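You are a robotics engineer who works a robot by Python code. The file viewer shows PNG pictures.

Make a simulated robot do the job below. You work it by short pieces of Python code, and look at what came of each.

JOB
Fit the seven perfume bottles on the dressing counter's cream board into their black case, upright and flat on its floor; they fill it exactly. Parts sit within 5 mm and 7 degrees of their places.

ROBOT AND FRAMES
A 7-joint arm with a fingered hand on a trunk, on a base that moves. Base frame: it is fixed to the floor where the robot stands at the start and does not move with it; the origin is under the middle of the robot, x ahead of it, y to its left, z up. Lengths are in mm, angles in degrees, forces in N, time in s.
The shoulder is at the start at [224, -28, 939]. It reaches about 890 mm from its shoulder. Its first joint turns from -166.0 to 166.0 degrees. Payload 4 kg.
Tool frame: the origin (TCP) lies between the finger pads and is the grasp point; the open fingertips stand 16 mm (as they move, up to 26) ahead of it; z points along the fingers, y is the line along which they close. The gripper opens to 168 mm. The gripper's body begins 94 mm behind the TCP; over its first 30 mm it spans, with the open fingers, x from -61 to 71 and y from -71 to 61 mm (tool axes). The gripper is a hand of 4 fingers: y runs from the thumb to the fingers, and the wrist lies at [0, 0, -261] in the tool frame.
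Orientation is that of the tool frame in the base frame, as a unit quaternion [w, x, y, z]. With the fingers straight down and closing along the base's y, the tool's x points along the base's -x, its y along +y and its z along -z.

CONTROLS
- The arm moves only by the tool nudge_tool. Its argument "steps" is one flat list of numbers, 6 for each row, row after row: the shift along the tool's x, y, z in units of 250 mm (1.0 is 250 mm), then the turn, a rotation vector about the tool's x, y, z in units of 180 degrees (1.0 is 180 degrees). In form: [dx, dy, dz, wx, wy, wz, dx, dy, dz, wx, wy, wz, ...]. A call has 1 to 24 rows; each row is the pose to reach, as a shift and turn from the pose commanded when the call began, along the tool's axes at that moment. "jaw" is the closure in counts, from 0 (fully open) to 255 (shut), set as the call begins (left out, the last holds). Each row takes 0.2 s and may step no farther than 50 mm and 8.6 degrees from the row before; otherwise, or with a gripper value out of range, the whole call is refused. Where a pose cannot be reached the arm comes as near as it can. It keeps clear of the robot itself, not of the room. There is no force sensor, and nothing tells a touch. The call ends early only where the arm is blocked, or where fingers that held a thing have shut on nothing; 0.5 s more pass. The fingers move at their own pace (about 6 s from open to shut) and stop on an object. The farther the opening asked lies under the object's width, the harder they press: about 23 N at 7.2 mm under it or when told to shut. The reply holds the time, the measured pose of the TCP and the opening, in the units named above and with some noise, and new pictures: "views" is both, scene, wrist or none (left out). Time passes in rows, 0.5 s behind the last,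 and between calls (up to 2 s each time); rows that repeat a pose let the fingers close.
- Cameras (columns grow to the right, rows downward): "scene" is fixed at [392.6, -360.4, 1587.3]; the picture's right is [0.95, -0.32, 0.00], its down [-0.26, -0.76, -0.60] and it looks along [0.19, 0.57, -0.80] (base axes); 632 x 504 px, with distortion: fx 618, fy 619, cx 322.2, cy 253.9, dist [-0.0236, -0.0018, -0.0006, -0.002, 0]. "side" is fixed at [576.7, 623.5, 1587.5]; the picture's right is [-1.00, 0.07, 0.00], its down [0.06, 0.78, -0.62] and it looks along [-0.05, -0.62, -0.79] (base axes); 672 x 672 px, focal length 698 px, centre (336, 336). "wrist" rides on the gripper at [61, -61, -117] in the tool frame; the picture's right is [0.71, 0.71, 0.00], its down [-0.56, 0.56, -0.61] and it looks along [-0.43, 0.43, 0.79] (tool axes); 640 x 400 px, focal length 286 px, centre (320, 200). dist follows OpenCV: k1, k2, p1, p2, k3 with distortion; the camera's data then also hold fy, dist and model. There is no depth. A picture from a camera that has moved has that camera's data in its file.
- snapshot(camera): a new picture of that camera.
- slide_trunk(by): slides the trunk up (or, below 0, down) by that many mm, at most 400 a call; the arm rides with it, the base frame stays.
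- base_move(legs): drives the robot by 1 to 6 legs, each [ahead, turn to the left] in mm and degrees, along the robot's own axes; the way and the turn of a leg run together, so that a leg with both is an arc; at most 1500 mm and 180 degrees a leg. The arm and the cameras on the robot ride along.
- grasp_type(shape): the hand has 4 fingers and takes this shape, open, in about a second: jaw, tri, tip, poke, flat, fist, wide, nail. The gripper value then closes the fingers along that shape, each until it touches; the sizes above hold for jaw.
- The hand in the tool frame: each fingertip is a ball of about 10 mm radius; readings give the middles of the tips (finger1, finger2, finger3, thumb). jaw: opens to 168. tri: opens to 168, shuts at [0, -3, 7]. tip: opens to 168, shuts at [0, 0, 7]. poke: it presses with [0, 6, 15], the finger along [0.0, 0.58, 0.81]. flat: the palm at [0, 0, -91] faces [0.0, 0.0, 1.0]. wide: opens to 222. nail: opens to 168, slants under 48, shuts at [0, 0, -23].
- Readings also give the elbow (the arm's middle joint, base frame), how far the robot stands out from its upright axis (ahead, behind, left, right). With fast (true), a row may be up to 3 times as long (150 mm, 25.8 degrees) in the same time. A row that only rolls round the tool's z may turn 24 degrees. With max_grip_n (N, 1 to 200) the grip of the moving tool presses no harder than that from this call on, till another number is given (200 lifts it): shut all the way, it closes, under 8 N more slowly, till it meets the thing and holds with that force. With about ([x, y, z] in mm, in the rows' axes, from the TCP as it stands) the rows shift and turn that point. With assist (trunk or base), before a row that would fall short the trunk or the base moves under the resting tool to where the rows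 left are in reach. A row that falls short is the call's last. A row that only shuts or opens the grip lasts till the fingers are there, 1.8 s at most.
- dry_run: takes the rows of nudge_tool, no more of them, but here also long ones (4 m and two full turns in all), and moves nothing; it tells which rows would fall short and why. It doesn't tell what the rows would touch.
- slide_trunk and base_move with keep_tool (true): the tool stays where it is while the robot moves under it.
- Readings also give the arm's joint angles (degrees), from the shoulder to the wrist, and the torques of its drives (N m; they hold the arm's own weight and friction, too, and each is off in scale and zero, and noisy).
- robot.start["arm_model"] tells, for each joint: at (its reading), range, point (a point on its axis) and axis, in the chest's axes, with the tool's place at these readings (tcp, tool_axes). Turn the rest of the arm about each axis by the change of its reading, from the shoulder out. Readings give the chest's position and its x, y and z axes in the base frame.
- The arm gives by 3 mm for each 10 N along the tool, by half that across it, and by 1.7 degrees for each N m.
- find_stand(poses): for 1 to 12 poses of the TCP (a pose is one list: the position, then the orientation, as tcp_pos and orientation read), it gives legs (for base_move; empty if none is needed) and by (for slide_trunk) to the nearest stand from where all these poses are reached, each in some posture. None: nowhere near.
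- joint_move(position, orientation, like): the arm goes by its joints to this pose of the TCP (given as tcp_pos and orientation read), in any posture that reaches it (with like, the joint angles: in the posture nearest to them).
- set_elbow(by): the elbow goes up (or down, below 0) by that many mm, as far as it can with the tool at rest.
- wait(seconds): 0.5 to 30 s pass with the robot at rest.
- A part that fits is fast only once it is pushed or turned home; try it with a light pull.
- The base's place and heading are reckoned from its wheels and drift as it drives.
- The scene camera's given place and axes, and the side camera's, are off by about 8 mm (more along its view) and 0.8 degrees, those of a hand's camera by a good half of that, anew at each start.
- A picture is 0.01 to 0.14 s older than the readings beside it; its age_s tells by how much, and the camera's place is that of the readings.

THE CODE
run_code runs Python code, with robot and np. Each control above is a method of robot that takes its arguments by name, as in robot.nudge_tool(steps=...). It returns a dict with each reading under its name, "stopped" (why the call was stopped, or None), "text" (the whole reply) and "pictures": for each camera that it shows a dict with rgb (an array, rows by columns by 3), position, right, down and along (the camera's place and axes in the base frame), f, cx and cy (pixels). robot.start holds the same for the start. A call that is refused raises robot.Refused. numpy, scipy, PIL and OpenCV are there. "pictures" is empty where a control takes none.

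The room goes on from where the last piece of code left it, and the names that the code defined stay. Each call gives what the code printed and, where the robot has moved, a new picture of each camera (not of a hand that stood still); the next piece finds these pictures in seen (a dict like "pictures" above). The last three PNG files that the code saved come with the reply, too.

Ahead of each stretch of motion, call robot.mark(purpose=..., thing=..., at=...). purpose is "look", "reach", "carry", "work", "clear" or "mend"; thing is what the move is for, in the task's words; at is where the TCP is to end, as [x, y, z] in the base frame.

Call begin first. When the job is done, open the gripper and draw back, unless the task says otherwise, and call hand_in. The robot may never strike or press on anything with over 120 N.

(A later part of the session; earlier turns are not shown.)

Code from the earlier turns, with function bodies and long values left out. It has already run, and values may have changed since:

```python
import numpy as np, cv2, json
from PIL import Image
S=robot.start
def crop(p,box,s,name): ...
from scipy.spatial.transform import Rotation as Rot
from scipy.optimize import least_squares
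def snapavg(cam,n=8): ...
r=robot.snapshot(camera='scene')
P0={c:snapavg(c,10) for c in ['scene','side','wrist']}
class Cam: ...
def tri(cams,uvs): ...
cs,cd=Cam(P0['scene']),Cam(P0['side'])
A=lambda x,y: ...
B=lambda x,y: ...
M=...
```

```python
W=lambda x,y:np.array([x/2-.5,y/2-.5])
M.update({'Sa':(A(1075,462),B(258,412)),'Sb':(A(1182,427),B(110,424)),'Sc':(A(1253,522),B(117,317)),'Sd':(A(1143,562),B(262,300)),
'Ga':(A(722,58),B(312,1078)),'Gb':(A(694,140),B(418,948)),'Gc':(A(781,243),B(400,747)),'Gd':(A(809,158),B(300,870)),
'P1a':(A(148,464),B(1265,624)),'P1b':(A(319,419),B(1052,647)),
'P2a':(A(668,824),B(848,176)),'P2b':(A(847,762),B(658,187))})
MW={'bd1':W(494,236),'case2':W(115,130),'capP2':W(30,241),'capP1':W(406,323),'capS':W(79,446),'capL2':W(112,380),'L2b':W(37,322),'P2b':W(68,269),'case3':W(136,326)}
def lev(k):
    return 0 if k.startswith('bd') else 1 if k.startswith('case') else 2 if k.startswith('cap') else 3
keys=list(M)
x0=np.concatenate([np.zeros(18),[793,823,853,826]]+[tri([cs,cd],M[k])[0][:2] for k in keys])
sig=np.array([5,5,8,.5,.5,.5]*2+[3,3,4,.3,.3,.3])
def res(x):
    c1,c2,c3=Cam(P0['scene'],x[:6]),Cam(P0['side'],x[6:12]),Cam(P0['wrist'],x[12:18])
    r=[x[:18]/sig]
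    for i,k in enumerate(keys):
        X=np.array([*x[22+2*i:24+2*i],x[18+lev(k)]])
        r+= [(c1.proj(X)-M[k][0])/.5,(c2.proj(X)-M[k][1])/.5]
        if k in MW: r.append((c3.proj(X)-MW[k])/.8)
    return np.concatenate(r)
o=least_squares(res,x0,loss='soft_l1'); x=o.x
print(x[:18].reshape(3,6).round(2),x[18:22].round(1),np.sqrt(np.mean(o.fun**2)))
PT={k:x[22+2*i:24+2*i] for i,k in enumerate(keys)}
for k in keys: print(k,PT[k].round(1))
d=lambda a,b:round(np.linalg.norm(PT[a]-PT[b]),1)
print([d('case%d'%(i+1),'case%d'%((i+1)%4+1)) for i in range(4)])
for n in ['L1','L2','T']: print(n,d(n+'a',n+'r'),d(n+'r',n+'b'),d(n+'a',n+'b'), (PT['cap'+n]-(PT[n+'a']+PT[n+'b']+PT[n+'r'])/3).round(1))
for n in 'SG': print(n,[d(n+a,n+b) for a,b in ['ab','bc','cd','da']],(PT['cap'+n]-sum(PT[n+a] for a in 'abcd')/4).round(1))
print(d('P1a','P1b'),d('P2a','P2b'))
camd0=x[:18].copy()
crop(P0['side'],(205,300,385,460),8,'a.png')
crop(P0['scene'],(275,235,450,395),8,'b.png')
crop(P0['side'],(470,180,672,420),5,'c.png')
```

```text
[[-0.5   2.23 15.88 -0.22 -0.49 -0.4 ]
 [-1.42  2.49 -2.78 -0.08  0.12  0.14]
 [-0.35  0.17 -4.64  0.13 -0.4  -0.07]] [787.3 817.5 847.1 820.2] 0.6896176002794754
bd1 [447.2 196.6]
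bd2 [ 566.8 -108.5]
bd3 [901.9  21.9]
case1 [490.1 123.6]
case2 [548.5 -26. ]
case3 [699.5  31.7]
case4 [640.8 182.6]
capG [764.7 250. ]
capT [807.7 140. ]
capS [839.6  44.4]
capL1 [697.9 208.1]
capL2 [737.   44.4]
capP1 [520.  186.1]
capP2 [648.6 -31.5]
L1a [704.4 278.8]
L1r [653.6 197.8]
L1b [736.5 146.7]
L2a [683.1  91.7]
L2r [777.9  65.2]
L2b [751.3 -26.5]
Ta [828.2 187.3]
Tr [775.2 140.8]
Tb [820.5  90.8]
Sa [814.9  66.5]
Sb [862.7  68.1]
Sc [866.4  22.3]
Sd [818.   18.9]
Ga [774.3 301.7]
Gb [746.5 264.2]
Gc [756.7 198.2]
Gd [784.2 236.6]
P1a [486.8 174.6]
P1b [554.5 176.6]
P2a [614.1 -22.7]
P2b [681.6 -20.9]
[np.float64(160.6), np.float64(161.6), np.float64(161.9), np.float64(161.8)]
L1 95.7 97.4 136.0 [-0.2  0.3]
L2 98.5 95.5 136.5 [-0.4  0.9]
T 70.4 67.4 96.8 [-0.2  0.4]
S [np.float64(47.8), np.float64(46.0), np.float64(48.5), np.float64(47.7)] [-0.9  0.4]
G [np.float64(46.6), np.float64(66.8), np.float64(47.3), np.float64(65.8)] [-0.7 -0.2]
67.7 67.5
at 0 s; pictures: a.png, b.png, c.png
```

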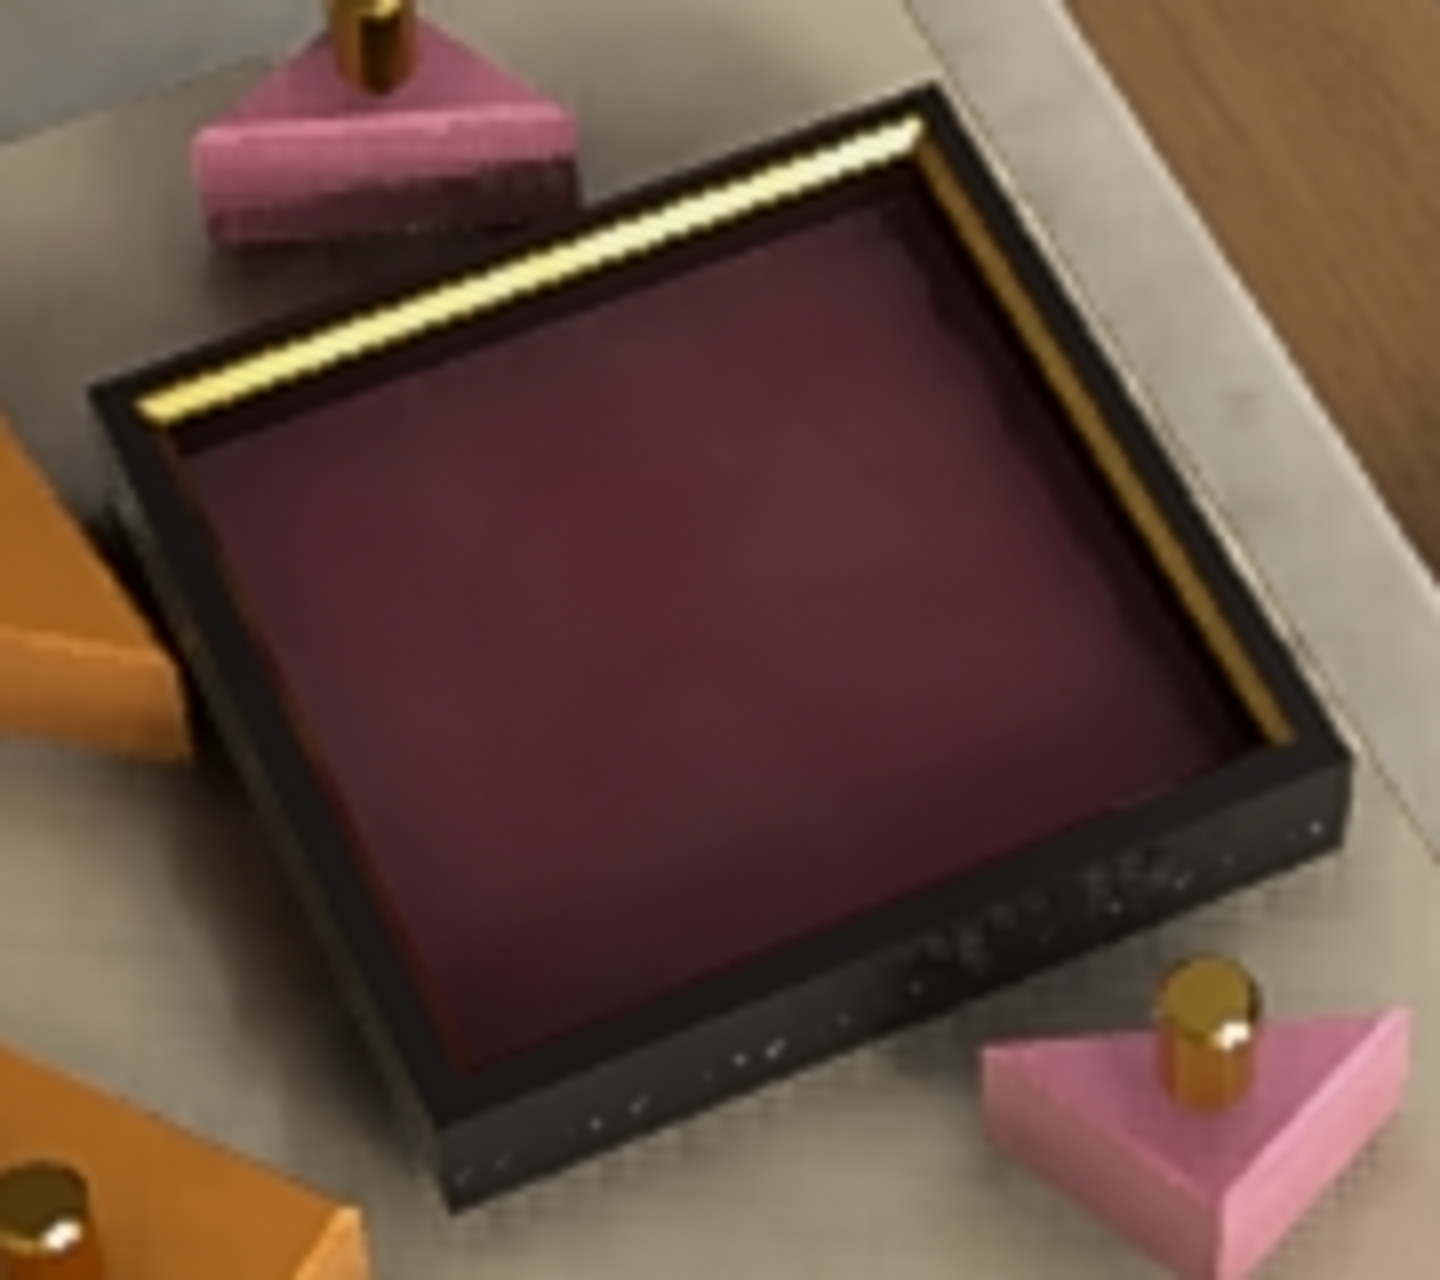

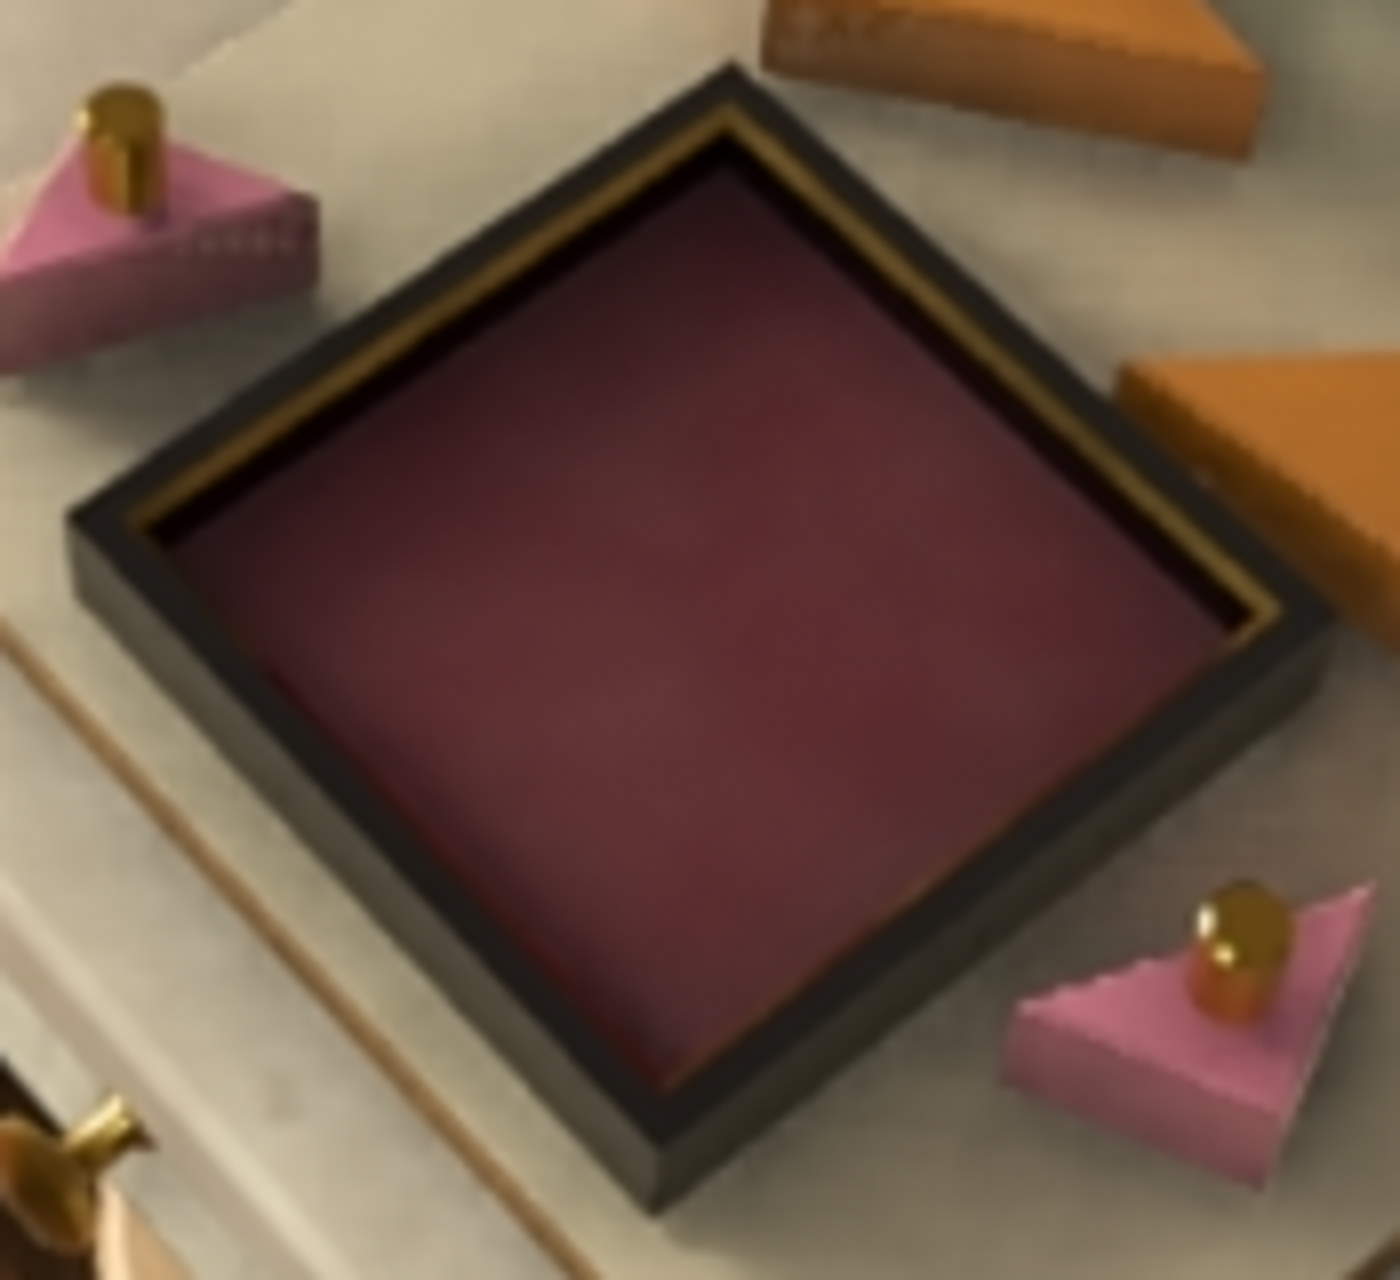

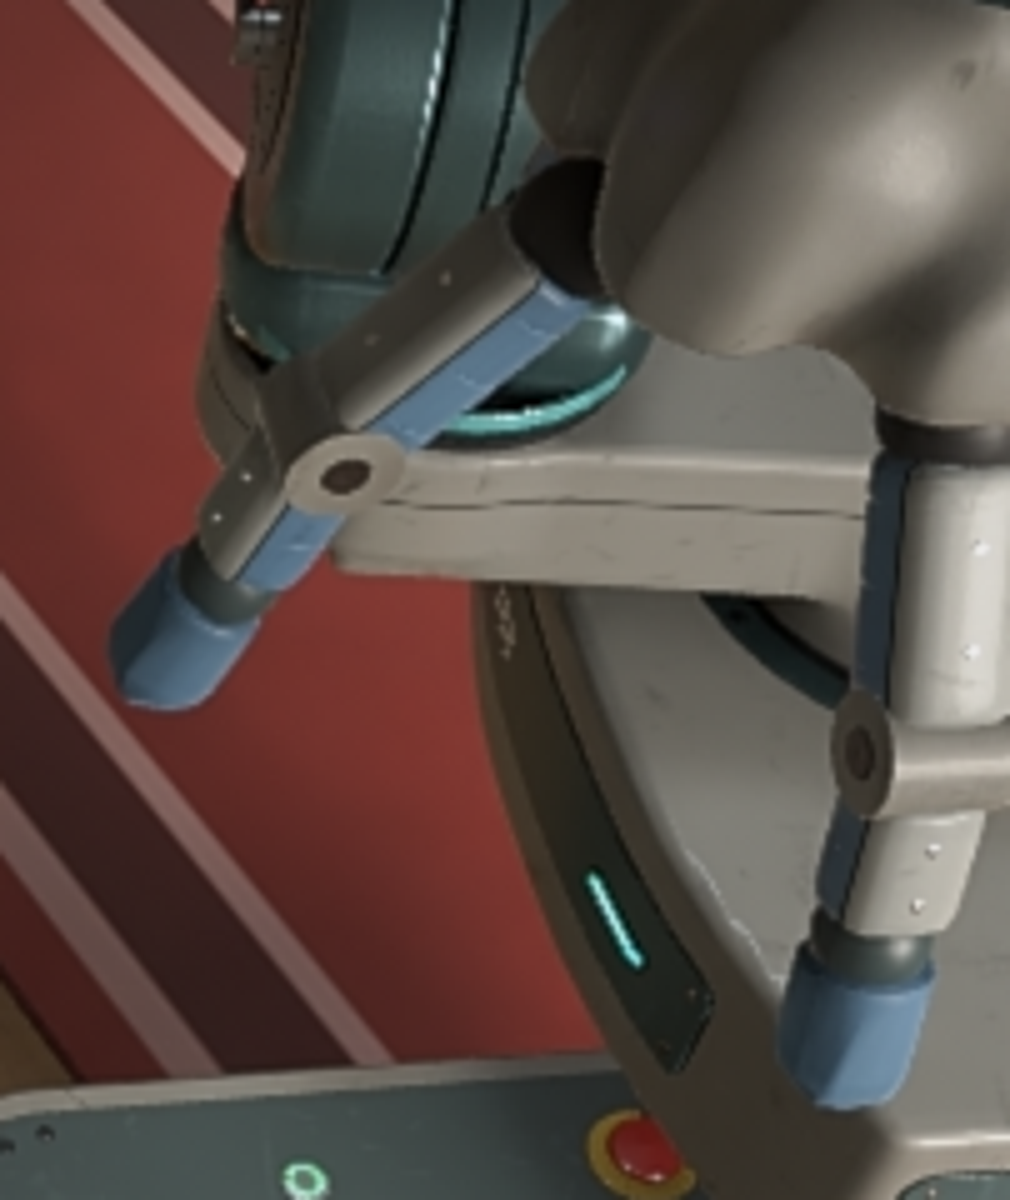

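```python
from scipy.ndimage import map_coordinates, spline_filter
import time
def R2(a):
    a=np.radians(a); return np.array([[np.cos(a),-np.sin(a)],[np.sin(a),np.cos(a)]])
# unit shapes (tangram side 4), CCW, centred at centroid
def cen(p): p=np.array(p,float); return p-p.mean(0)
r2=np.sqrt(2)
SH={'L1':cen([(-2,0),(2,0),(0,2)]),'T':cen([(-r2,0),(r2,0),(0,r2)]),'P1':cen([(-1,0),(1,0),(0,1)]),
    'S':cen([(0,0),(r2,0),(r2,r2),(0,r2)])}
SH['L2']=SH['L1'];SH['P2']=SH['P1']
g=np.array([PT['G'+a] for a in 'bcda']); e0=g[1]-g[0]; thG=np.degrees(np.arctan2(e0[1],e0[0]))
print(((g-g.mean(0))@R2(thG)).round(1))
SH['G']=cen([(0,0),(2,0),(1,1),(-1,1)])
NAMES=['L1','L2','T','S','G','P1','P2']
def inset(p,e):
    n=len(p); t=np.roll(p,-1,0)-p; t/=np.linalg.norm(t,axis=1)[:,None]; nr=np.stack([-t[:,1],t[:,0]],1)
    m=np.roll(nr,1,0); return p+e*(nr+m)/(1+(nr*m).sum(1))[:,None]
def ang(v): return np.degrees(np.arctan2(v[1],v[0]))
G={'zb':789.,'L':140.,'e':.7,'h':30.,'bev':1.,'hc':58.,'rc':8.,'ao':81.,'at':73.,'ai':70.5,'hk':28.,'hg':20.,'hf':4.,
   'bx':0,'by':0,'bth':21.2,'ba':180.,'bb':164.}
G['bx'],G['by']=(PT['bd1']+PT['bd3'])/2
G['kx'],G['ky']=np.mean([PT['case%d'%i] for i in range(1,5)],0); G['kth']=21.2
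for n in NAMES: G[n+'x'],G[n+'y']=PT['cap'+n]
for n in ['L1','L2','T']: G[n+'th']=ang(PT[n+'r']-PT['cap'+n])-90
G['Gth']=thG; G['Sth']=3.; G['P1th']=1.7; G['P2th']=181.5
def pose(x,y,z,th,rx=0,ry=0):
    T=np.eye(4); T[:2,:2]=R2(th)
    if rx or ry: T[:3,:3]=Rot.from_rotvec(np.radians([rx,ry,0])).as_matrix()@T[:3,:3]
    T[:3,3]=[x,y,z]; return T
def tf(T,p): return p@T[:3,:3].T+T[:3,3]
def lift(p,z): return np.c_[p,np.full(len(p),z)]
SQ=np.array([(-1,-1),(1,-1),(1,1),(-1,1)],float)
def piece_rings(G,n):
    p=inset(SH[n]*G['L']/4,G['e']); q=inset(p,G['bev'])
    return lift(p,0),lift(p,G['h']-G['bev']),lift(q,G['h'])
def piece_edges(G,n,T,C):
    # dict of edges: key->(a,b); silhouettes only
    Cl=(C-T[:3,3])@T[:3,:3]
    b,m,t=piece_rings(G,n); N=len(b); E={}
    fr=[]
    for i in range(N):
        j=(i+1)%N; d=b[j]-b[i]; nr=np.array([d[1],-d[0],0])/np.linalg.norm(d)
        v=Cl-m[i]; fr.append(nr@v>0)
        if fr[-1]:
            E[n,'b',i]=(b[i],b[j])
        else:
            if (nr+np.array([0,0,1]))@v>0: E[n,'t',i]=(m[i],m[j])
            else: E[n,'t',i]=(t[i],t[j])
    # cap
    u=Cl[:2]/np.linalg.norm(Cl[:2]); a0=np.arctan2(u[1],u[0]); da=np.arccos(min(1,G['rc']/np.linalg.norm(Cl[:2])))
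    for s in (-1,1):
        w=G['rc']*np.array([np.cos(a0+s*da),np.sin(a0+s*da)])
        E[n,'c',s]=(np.array([*w,G['h']+2]),np.array([*w,G['hc']-2]))
    for k in range(4):
        a=a0+np.pi+(k-1.5)*.6; w=(G['rc']-.5)*np.array([np.cos(a),np.sin(a),0]); tt=np.array([-np.sin(a),np.cos(a),0])*.5
        E[n,'ct',k]=(w-tt+[0,0,G['hc']],w+tt+[0,0,G['hc']])
    return {k:tf(T,np.array(v)) for k,v in E.items()}
def case_edges(G,T,C):
    Cl=(C-T[:3,3])@T[:3,:3]; E={}
    rg={'ob':lift(SQ*G['ao'],0),'ot':lift(SQ*G['ao'],G['hk']),'gt':lift(SQ*G['at'],G['hk']),'gb':lift(SQ*G['ai'],G['hg']),'f':lift(SQ*G['ai'],G['hf'])}
    for i in range(4):
        j=(i+1)%4; d=SQ[j]-SQ[i]; nr=np.array([d[1],-d[0],0])/2
        ks=['ob','ot','gt'] if nr@Cl>G['ao'] else ['ot','gt','gb','f']
        for k in ks: E['K',k,i]=tf(T,rg[k][[i,j]])
    return E
def board_edges(G,C):
    T=pose(G['bx'],G['by'],G['zb'],G['bth']); p=tf(T,lift(SQ*[G['ba'],G['bb']],0))
    return {('B','t',i):p[[i,(i+1)%4]] for i in range(4)}
def prism(T,p,z0,z1):
    d=np.roll(p,-1,0)-p; nr=np.c_[d[:,1],-d[:,0],np.zeros(len(p))]; nr/=np.linalg.norm(nr,axis=1)[:,None]
    off=(nr[:,:2]*p).sum(1); nr=np.r_[nr,[[0,0,1],[0,0,-1]]]; off=np.r_[off,z1,-z0]
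    nw=nr@T[:3,:3].T; return nw,off+nw@T[:3,3]
CIRC=np.array([(np.cos(a),np.sin(a)) for a in np.arange(12)*np.pi/6])
def solids(G,TT):
    s=[]
    for n,T in TT.items():
        if n=='K':
            for k in range(4):
                s.append(('K',prism(T,np.array([(-G['ao'],-G['ao']),(G['ao'],-G['ao']),(G['ao'],-G['at']),(-G['ao'],-G['at'])])@R2(90*k).T,0,G['hk'])))
        else:
            s.append((n,prism(T,inset(SH[n]*G['L']/4,G['e']),0,G['h']))); s.append((n+'c',prism(T,CIRC*G['rc'],G['h'],G['hc'])))
    return s
def hit(sol,X,C,m):
    nw,off=sol; d=C-X; den=d@nw.T; num=off+m-X@nw.T
    with np.errstate(all='ignore'): t=num/den
    lo=np.where(den<0,t,-1e9).max(1); hi=np.where(den>0,t,1e9).min(1)
    return np.maximum(lo,0)<np.minimum(hi,1)
def all_edges(G,TT,C):
    E=board_edges(G,C)
    for n,T in TT.items(): E.update(case_edges(G,T,C) if n=='K' else piece_edges(G,n,T,C))
    return E
def measure(G,TT,cam,rng=2.5,mask=None,step=3.,thr=6):
    p=cam.p
    if 'spl' not in p:
        im=p.get('f32',p['rgb']).astype(float); p['spl']=[spline_filter(im[...,c]) for c in range(3)]
    H,Wd=p['rgb'].shape[:2]
    E=all_edges(G,TT,cam.C); so=solids(G,TT); obs={}
    ss=np.arange(-rng-.5,rng+.51,.125)
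    for k,(a,b) in E.items():
        if min((a-cam.C)@cam.R[2],(b-cam.C)@cam.R[2])<20: continue
        ua,ub=cam.proj(a),cam.proj(b); ln=np.linalg.norm(ub-ua)
        if k[1]=='ct': t=np.array([.5])
        else:
            if ln<7: continue
            mg=max(3/ln,min(.2,5/np.linalg.norm(b-a))); t=np.linspace(mg,1-mg,int(np.clip(ln/step,2,30)))
        X=a+t[:,None]*(b-a); ok=np.ones(len(t),bool); own=k[0]+('c' if k[1] in('c','ct') else '')
        for nm,s in so: ok&=~hit(s,X,cam.C,-1.5 if nm==own else (0 if nm==k[0] else 2.5))
        uv=cam.proj(X); ok&=(uv[:,0]>5)&(uv[:,0]<Wd-6)&(uv[:,1]>5)&(uv[:,1]<H-6)
        if mask is not None: ok&=~mask[np.clip(uv[:,1].astype(int),0,H-1),np.clip(uv[:,0].astype(int),0,Wd-1)]
        if not ok.any(): continue
        t=t[ok];uv=uv[ok]; tg=(ub-ua)/ln; nr=np.array([-tg[1],tg[0]])
        ww=np.array([-.5,0,.5]) if k[1]=='ct' else np.array([-1.2,-.6,0,.6,1.2])
        Q=uv[:,None,None]+ss[None,:,None,None]*nr+ww[None,None,:,None]*tg
        pr=np.stack([map_coordinates(s,[Q[...,1],Q[...,0]],prefilter=False,mode='mirror').mean(2) for s in p['spl']],-1)
        gr=np.linalg.norm(pr[:,8:]-pr[:,:-8],axis=2); s2=ss[4:-4]
        pk=np.zeros_like(gr,bool); pk[:,1:-1]=(gr[:,1:-1]>=gr[:,2:])&(gr[:,1:-1]>gr[:,:-2])
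        sc=gr*pk*np.exp(-(s2/rng)**2*1.0); i=sc.argmax(1); ar=np.arange(len(t)); gm=gr[ar,i]
        ok=(gm>thr)&pk[ar,i]
        if ok.any(): obs[k]=(t[ok],(uv+s2[i][:,None]*nr)[ok],nr,np.minimum(1,gm[ok]/25))
    return obs
WT={'B':.4}
def eres(G,TT,cam,obs,per=False):
    E=all_edges(G,TT,cam.C); X=[];U=[];N=[];w=[];ks=[]
    for k,(t,uv,nr,wt) in obs.items():
        if k in E: a,b=E[k]; f=WT.get(k[0],1)
        else: a=b=cam.C+cam.R[2]*100; f=0
        X.append(a+t[:,None]*(b-a));U.append(uv);N.append(np.tile(nr,(len(t),1)));w.append(wt*f);ks+=[k]*len(t)
    if not X: return np.zeros(0)
    r=((cam.proj(np.concatenate(X))-np.concatenate(U))*np.concatenate(N)).sum(1)
    if per: return {k:(round(float(np.median([a for a,b in zip(r,ks) if b==k])),2),len(obs[k][0])) for k in obs}
    return r*np.concatenate(w)
def overlay(G,TT,cam,box,s,name,obs=None):
    im=np.array(Image.fromarray(cam.p['rgb']).crop(box).resize(((box[2]-box[0])*s,(box[3]-box[1])*s),Image.BICUBIC))
    f=lambda uv:tuple(int(v) for v in np.round(((uv-box[:2]+.5)*s-.5)*16))
    for k,(a,b) in all_edges(G,TT,cam.C).items():
        if min((a-cam.C)@cam.R[2],(b-cam.C)@cam.R[2])<20: continue
        cv2.line(im,f(cam.proj(a)),f(cam.proj(b)),(0,255,255),1,cv2.LINE_AA,4)
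    for k,o in (obs or {}).items():
        for uv in o[1]: cv2.circle(im,f(uv),24,(255,255,255),-1,cv2.LINE_AA,4)
    Image.fromarray(im).save(name)
def TT0(G):
    TT={n:pose(G[n+'x'],G[n+'y'],G['zb'],G[n+'th']) for n in NAMES}; TT['K']=pose(G['kx'],G['ky'],G['zb'],G['kth']); return TT
for i,c in enumerate(['scene','side','wrist']):
    for j in range(6): G[c+str(j)]=camd0[6*i+j]
cdl=lambda G,c:np.array([G[c+str(j)] for j in range(6)])
PRI={c+str(j):(0,sig[6*i+j]) for i,c in enumerate(['scene','side','wrist']) for j in range(6)}
PRI['bev']=(1,.3)
m0=np.zeros((400,640),np.uint8)
for poly in [[(295,35),(385,45),(395,300),(465,495),(500,500),(510,660),(700,610),(810,610),(815,495),(905,495),(955,280),(930,90),(1030,30),(1140,180),(1195,320),(1165,800),(150,800),(220,700),(160,300),(255,110)]]:
    cv2.fillPoly(m0,[(np.array(poly)/2).astype(np.int32)],1)
m0=cv2.dilate(m0,np.ones((7,7)))>0
VIEWS=[dict(c='scene',p=P0['scene'],TT=TT0,mask=None),dict(c='side',p=P0['side'],TT=TT0,mask=None),dict(c='wrist',p=P0['wrist'],TT=TT0,mask=m0)]
def vcam(G,v):
    d=cdl(G,v['c'])
    if 'id' in v: d=d+cdl(G,v['id'])
    return Cam(v['p'],d)
def fit(G,views,free,rngs=(3,2,1.5),verbose=True):
    G=dict(G)
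    for rng in rngs:
        for v in views: v['obs']=measure(G,v['TT'](G),vcam(G,v),rng,v['mask'])
        def f(x):
            g=dict(G); g.update(zip(free,x))
            r=np.concatenate([eres(g,v['TT'](g),vcam(g,v),v['obs'])*v.get('w',1) for v in views])/.3
            r=np.sign(r)*np.sqrt(np.log1p(r*r))*.5
            return np.r_[r,[(g[k]-PRI[k][0])/PRI[k][1] for k in free if k in PRI],(x-xs)*1e-2]
        xs=np.array([G[k] for k in free],float)
        o=least_squares(lambda d:f(xs+d-1),np.ones(len(xs)),diff_step=1e-4,max_nfev=12,x_scale='jac'); G.update(zip(free,xs+o.x-1))
    sd=np.sqrt(np.diag(np.linalg.pinv(o.jac.T@o.jac)))
    if verbose: print(', '.join('%s %.2f±%.2f'%(k,G[k],s) for k,s in zip(free,sd)),'\nmed res',[round(float(np.median(np.abs(eres(G,v['TT'](G),vcam(G,v),v['obs'])))),2) for v in views])
    return G
t0=time.time()
G=fit(G,VIEWS,list(G)); print(time.time()-t0)
overlay(G,TT0(G),vcam(G,VIEWS[0]),(235,155,575,450),4,'a.png',VIEWS[0]['obs'])
overlay(G,TT0(G),vcam(G,VIEWS[1]),(65,270,425,590),4,'b.png',VIEWS[1]['obs'])
overlay(G,TT0(G),vcam(G,VIEWS[2]),(0,0,270,250),4,'c.png',VIEWS[2]['obs'])
```

```text
[[-16.8 -16.6]
 [ 50.1 -16.6]
 [ 16.2  16.5]
 [-49.6  16.6]]
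zb 790.29±4.91, L 139.30±1.61, e 0.57±0.21, h 31.06±0.51, bev 1.02±0.30, hc 56.72±0.56, rc 7.66±0.13, ao 81.20±0.64, at 74.11±0.59, ai 71.48±0.65, hk 27.71±0.33, hg 24.14±0.63, hf 11.84±0.62, bx 672.45±3.60, by 108.50±2.95, bth 21.19±0.22, ba 179.16±1.45, bb 164.15±1.32, kx 593.42±3.16, ky 77.26±2.87, kth 21.22±0.21, L1x 697.15±3.72, L1y 207.20±3.00, L2x 735.97±3.98, L2y 42.99±3.13, Tx 807.11±4.43, Ty 138.43±3.15, Sx 838.39±4.66, Sy 42.83±3.31, Gx 763.94±4.16, Gy 249.14±3.18, P1x 518.89±2.82, P1y 185.43±2.76, P2x 647.35±3.50, P2y -33.43±3.22, L1th -256.63±0.27, L2th -60.69±0.30, Tth 85.84±0.44, Gth -81.22±0.36, Sth 4.76±0.71, P1th 1.14±0.59, P2th 180.79±0.60, scene0 1.15±3.37, scene1 3.50±3.22, scene2 16.56±5.10, scene3 -0.17±0.12, scene4 -0.65±0.15, scene5 -0.32±0.17, side0 -4.12±3.44, side1 4.74±3.45, side2 -2.63±5.18, side3 0.12±0.10, side4 0.38±0.15, side5 0.18±0.17, wrist0 0.35±2.47, wrist1 0.03±2.55, wrist2 -7.58±3.05, wrist3 0.28±0.13, wrist4 -0.30±0.18, wrist5 0.03±0.19 
med res [0.1, 0.11, 0.12]
11.393078327178955
at 0 s; pictures: a.png, b.png, c.png
```

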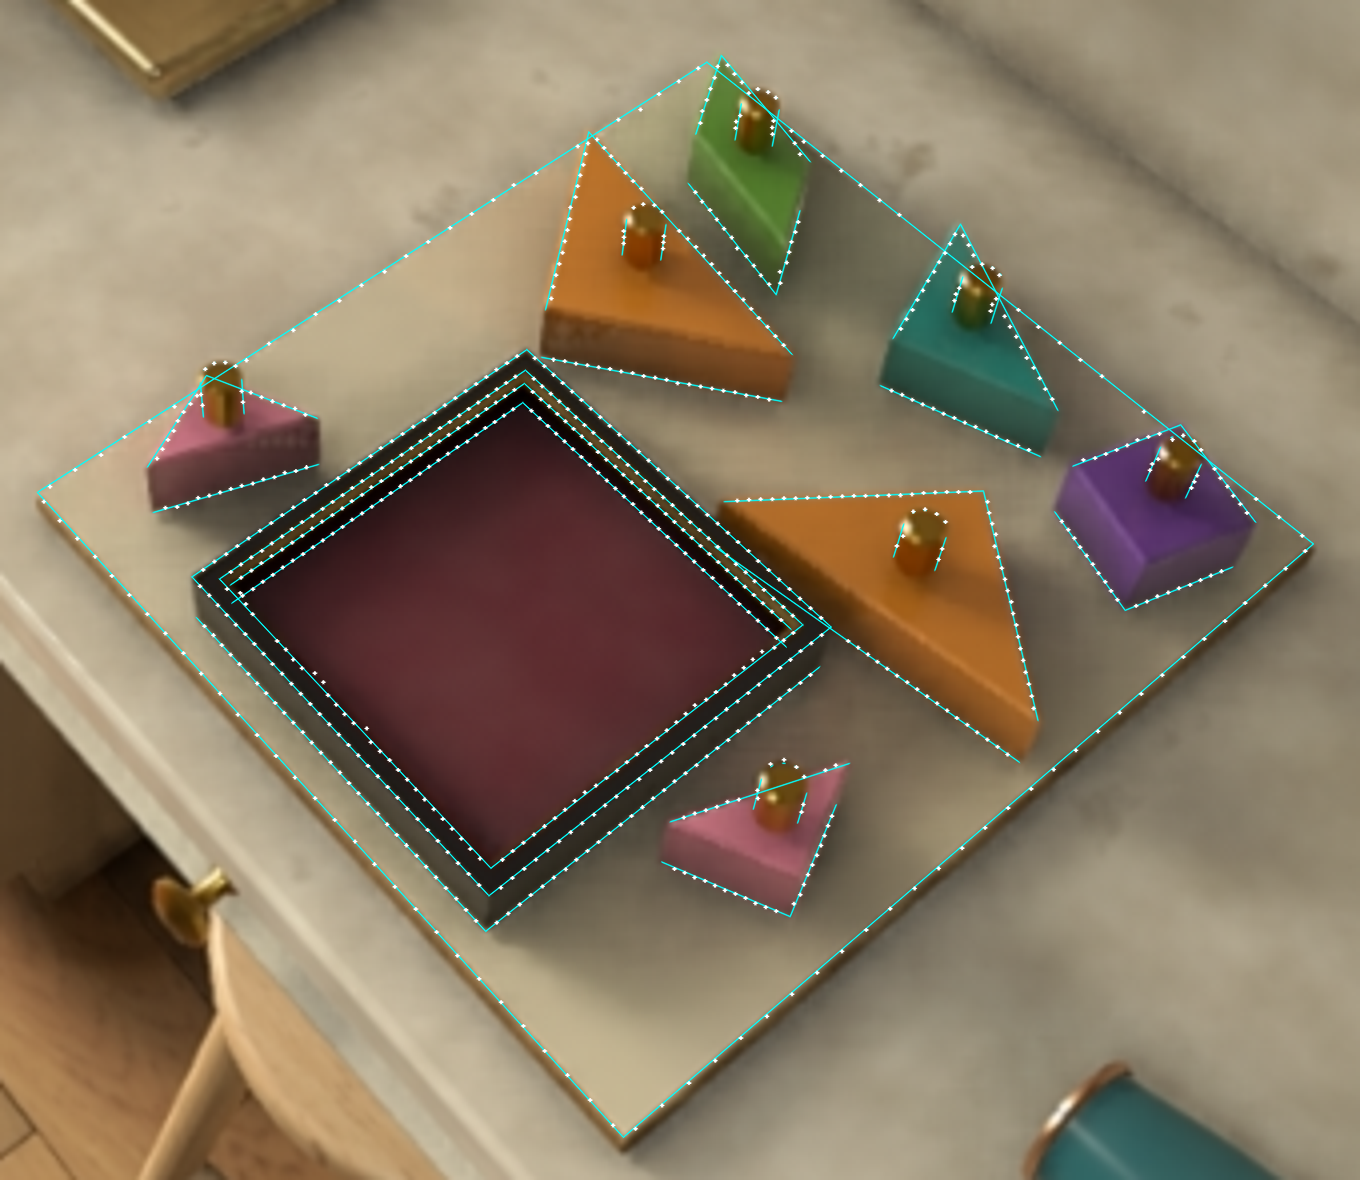

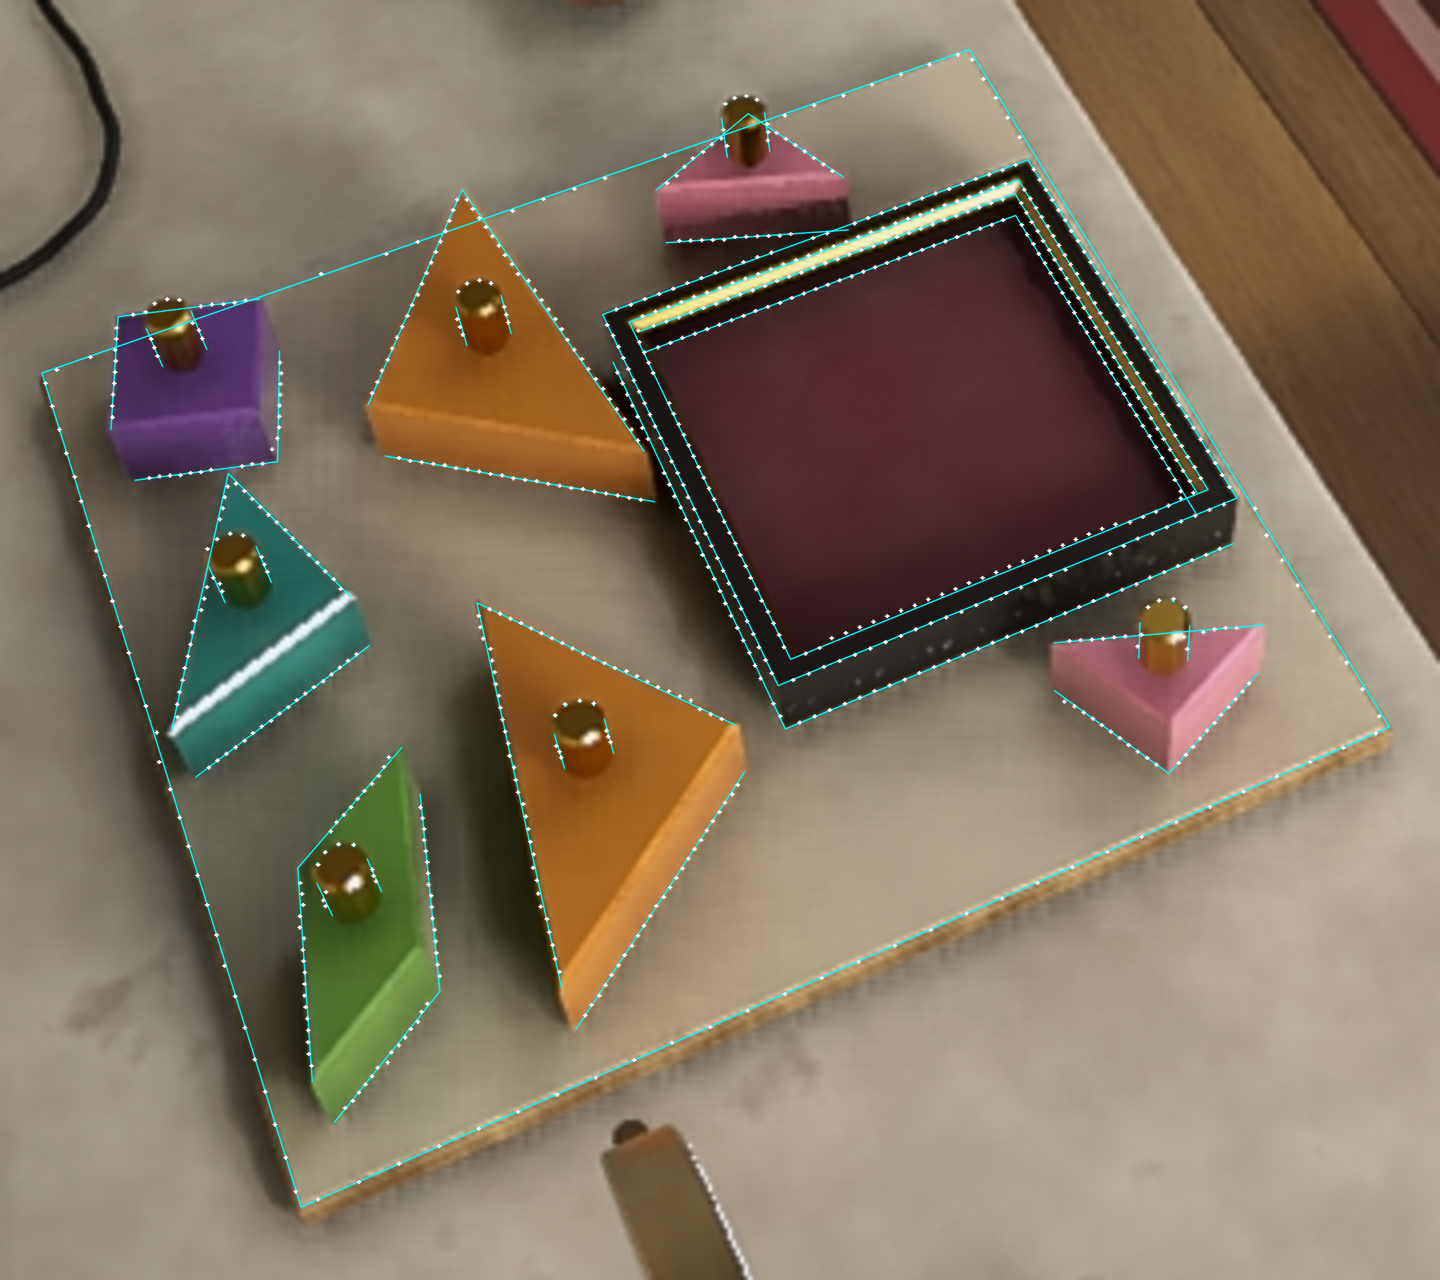

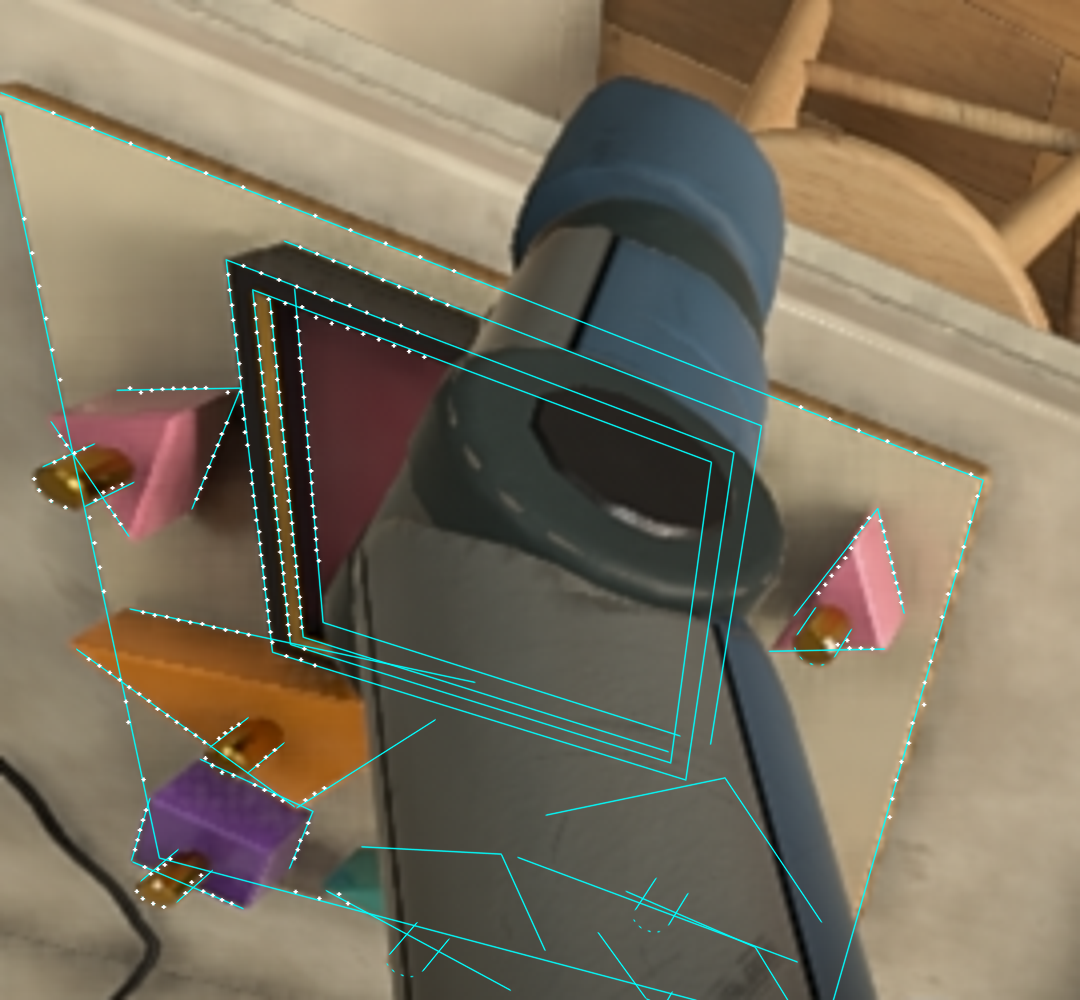

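```python
def Rtool(psi):  # fingers down, psi=0 is the start orientation
    R=np.eye(3); R[:2,:2]=R2(psi); return R@np.diag([-1.,1,-1])
def quat(R): q=Rot.from_matrix(R).as_quat(); return [float(q[3]),*map(float,q[:3])]
def Rq(q): return Rot.from_quat([q[1],q[2],q[3],q[0]]).as_matrix()
poses=[[G[n+'x'],G[n+'y'],z,*quat(Rtool(0))] for n,z in [('S',843),('S',930),('T',930),('G',930),('L1',843),('L2',843),('P1',843),('P2',843)]]
print(robot.find_stand(poses=[[float(a) for a in p] for p in poses])['text'])
cs,cd,cw=[vcam(G,v) for v in VIEWS]
n21=R2(21.2)
print('base corner',tri([cs,cd],[np.array([181,444.]),np.array([462,404.])]))
for z in (200,250,300,350): print(z,[cd.atz(u,z).round() for u in [(456,415),(490,560),(545,590),(660,580),(480,398)]],cs.atz((181,444),z).round())
for nm,X in [('counter edge',cd.atz((450,490),783)),('counter edge',cd.atz((250,168),783)),('cab foot',cs.atz((222,381),0)),('cab foot2',cs.atz((120,270),0)),('stool foot',cs.atz((267,470),0)),('cab foot w',cw.atz((347,64),0)),('stool w',cw.atz((291,24),0))]:
    print(nm,X.round(),(X[:2]@n21).round())
for nm,a,b in [('knob',(157,303),(408,94)),('knob',(131,241),(431,124)),('knob',(109,183),(456,158)),('mirror stem',(296,88),(306,300))]:
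    X,e=tri([cs,cw],[np.array(a,float),np.array(b,float)]); print(nm,X.round(),(X[:2]@n21).round(),e)
print('wall foot',(cs.atz((560,205),783)[:2]@n21).round(), 'S',(np.array([G['Sx'],G['Sy']])@n21).round())
print('mirror top', [cd.atz((224,553),z).round() for z in (1000,1050,1100)])
crop(P0['scene'],(0,0,632,504),2,'a.png');crop(P0['side'],(0,0,672,672),2,'b.png')
```

```text
legs: [[150.0, 0.0], [0.0, 15.0]]
by: 0.0
base corner (array([306.33725815,  31.48392594, 630.51987839]), [array([12.1, -1.2]), array([11.5, -0.4])])
200 [array([ 229., -209.,  200.]), array([225., 135., 200.]), array([130., 203., 200.]), array([-103.,  201.,  200.]), array([ 164., -252.,  200.])] [239. 214. 200.]
250 [array([ 242., -179.,  250.]), array([238., 153., 250.]), array([146., 218., 250.]), array([-79., 217., 250.]), array([ 179., -220.,  250.])] [244. 193. 250.]
300 [array([ 255., -149.,  300.]), array([251., 170., 300.]), array([162., 233., 300.]), array([-54., 232., 300.]), array([ 194., -188.,  300.])] [250. 172. 300.]
350 [array([ 268., -119.,  350.]), array([263., 188., 350.]), array([179., 249., 350.]), array([-29., 248., 350.]), array([ 209., -156.,  350.])] [256. 151. 350.]
counter edge [405. 251. 783.] [469.  87.]
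counter edge [ 652. -404.  783.] [ 462. -612.]
cab foot [356. 436.   0.] [490. 278.]
cab foot2 [136. 904.   0.] [454. 794.]
stool foot [410. 162.   0.] [441.   2.]
cab foot w [353. 419.   0.] [480. 263.]
stool w [407. 172.   0.] [441.  13.]
knob [249. 596. 214.] [447. 466.] [array([-0.3,  0.3]), array([-0.2,  0.3])]
knob [248. 594. 477.] [446. 465.] [array([-0.3,  0.3]), array([-0.2,  0.4])]
knob [250. 597. 661.] [449. 466.] [array([-0.6,  0.8]), array([-0.3,  0.9])]
mirror stem [624. 498. 885.] [762. 239.] [array([-0.2, -3.1]), array([-0.8, -2.6])]
wall foot [ 988. -194.] S [ 797. -263.]
mirror top [array([ 657.,  396., 1000.]), array([ 651.,  415., 1050.]), array([ 644.,  435., 1100.])]
at 0 s; pictures: scene, wrist, side, a.png, b.png
```

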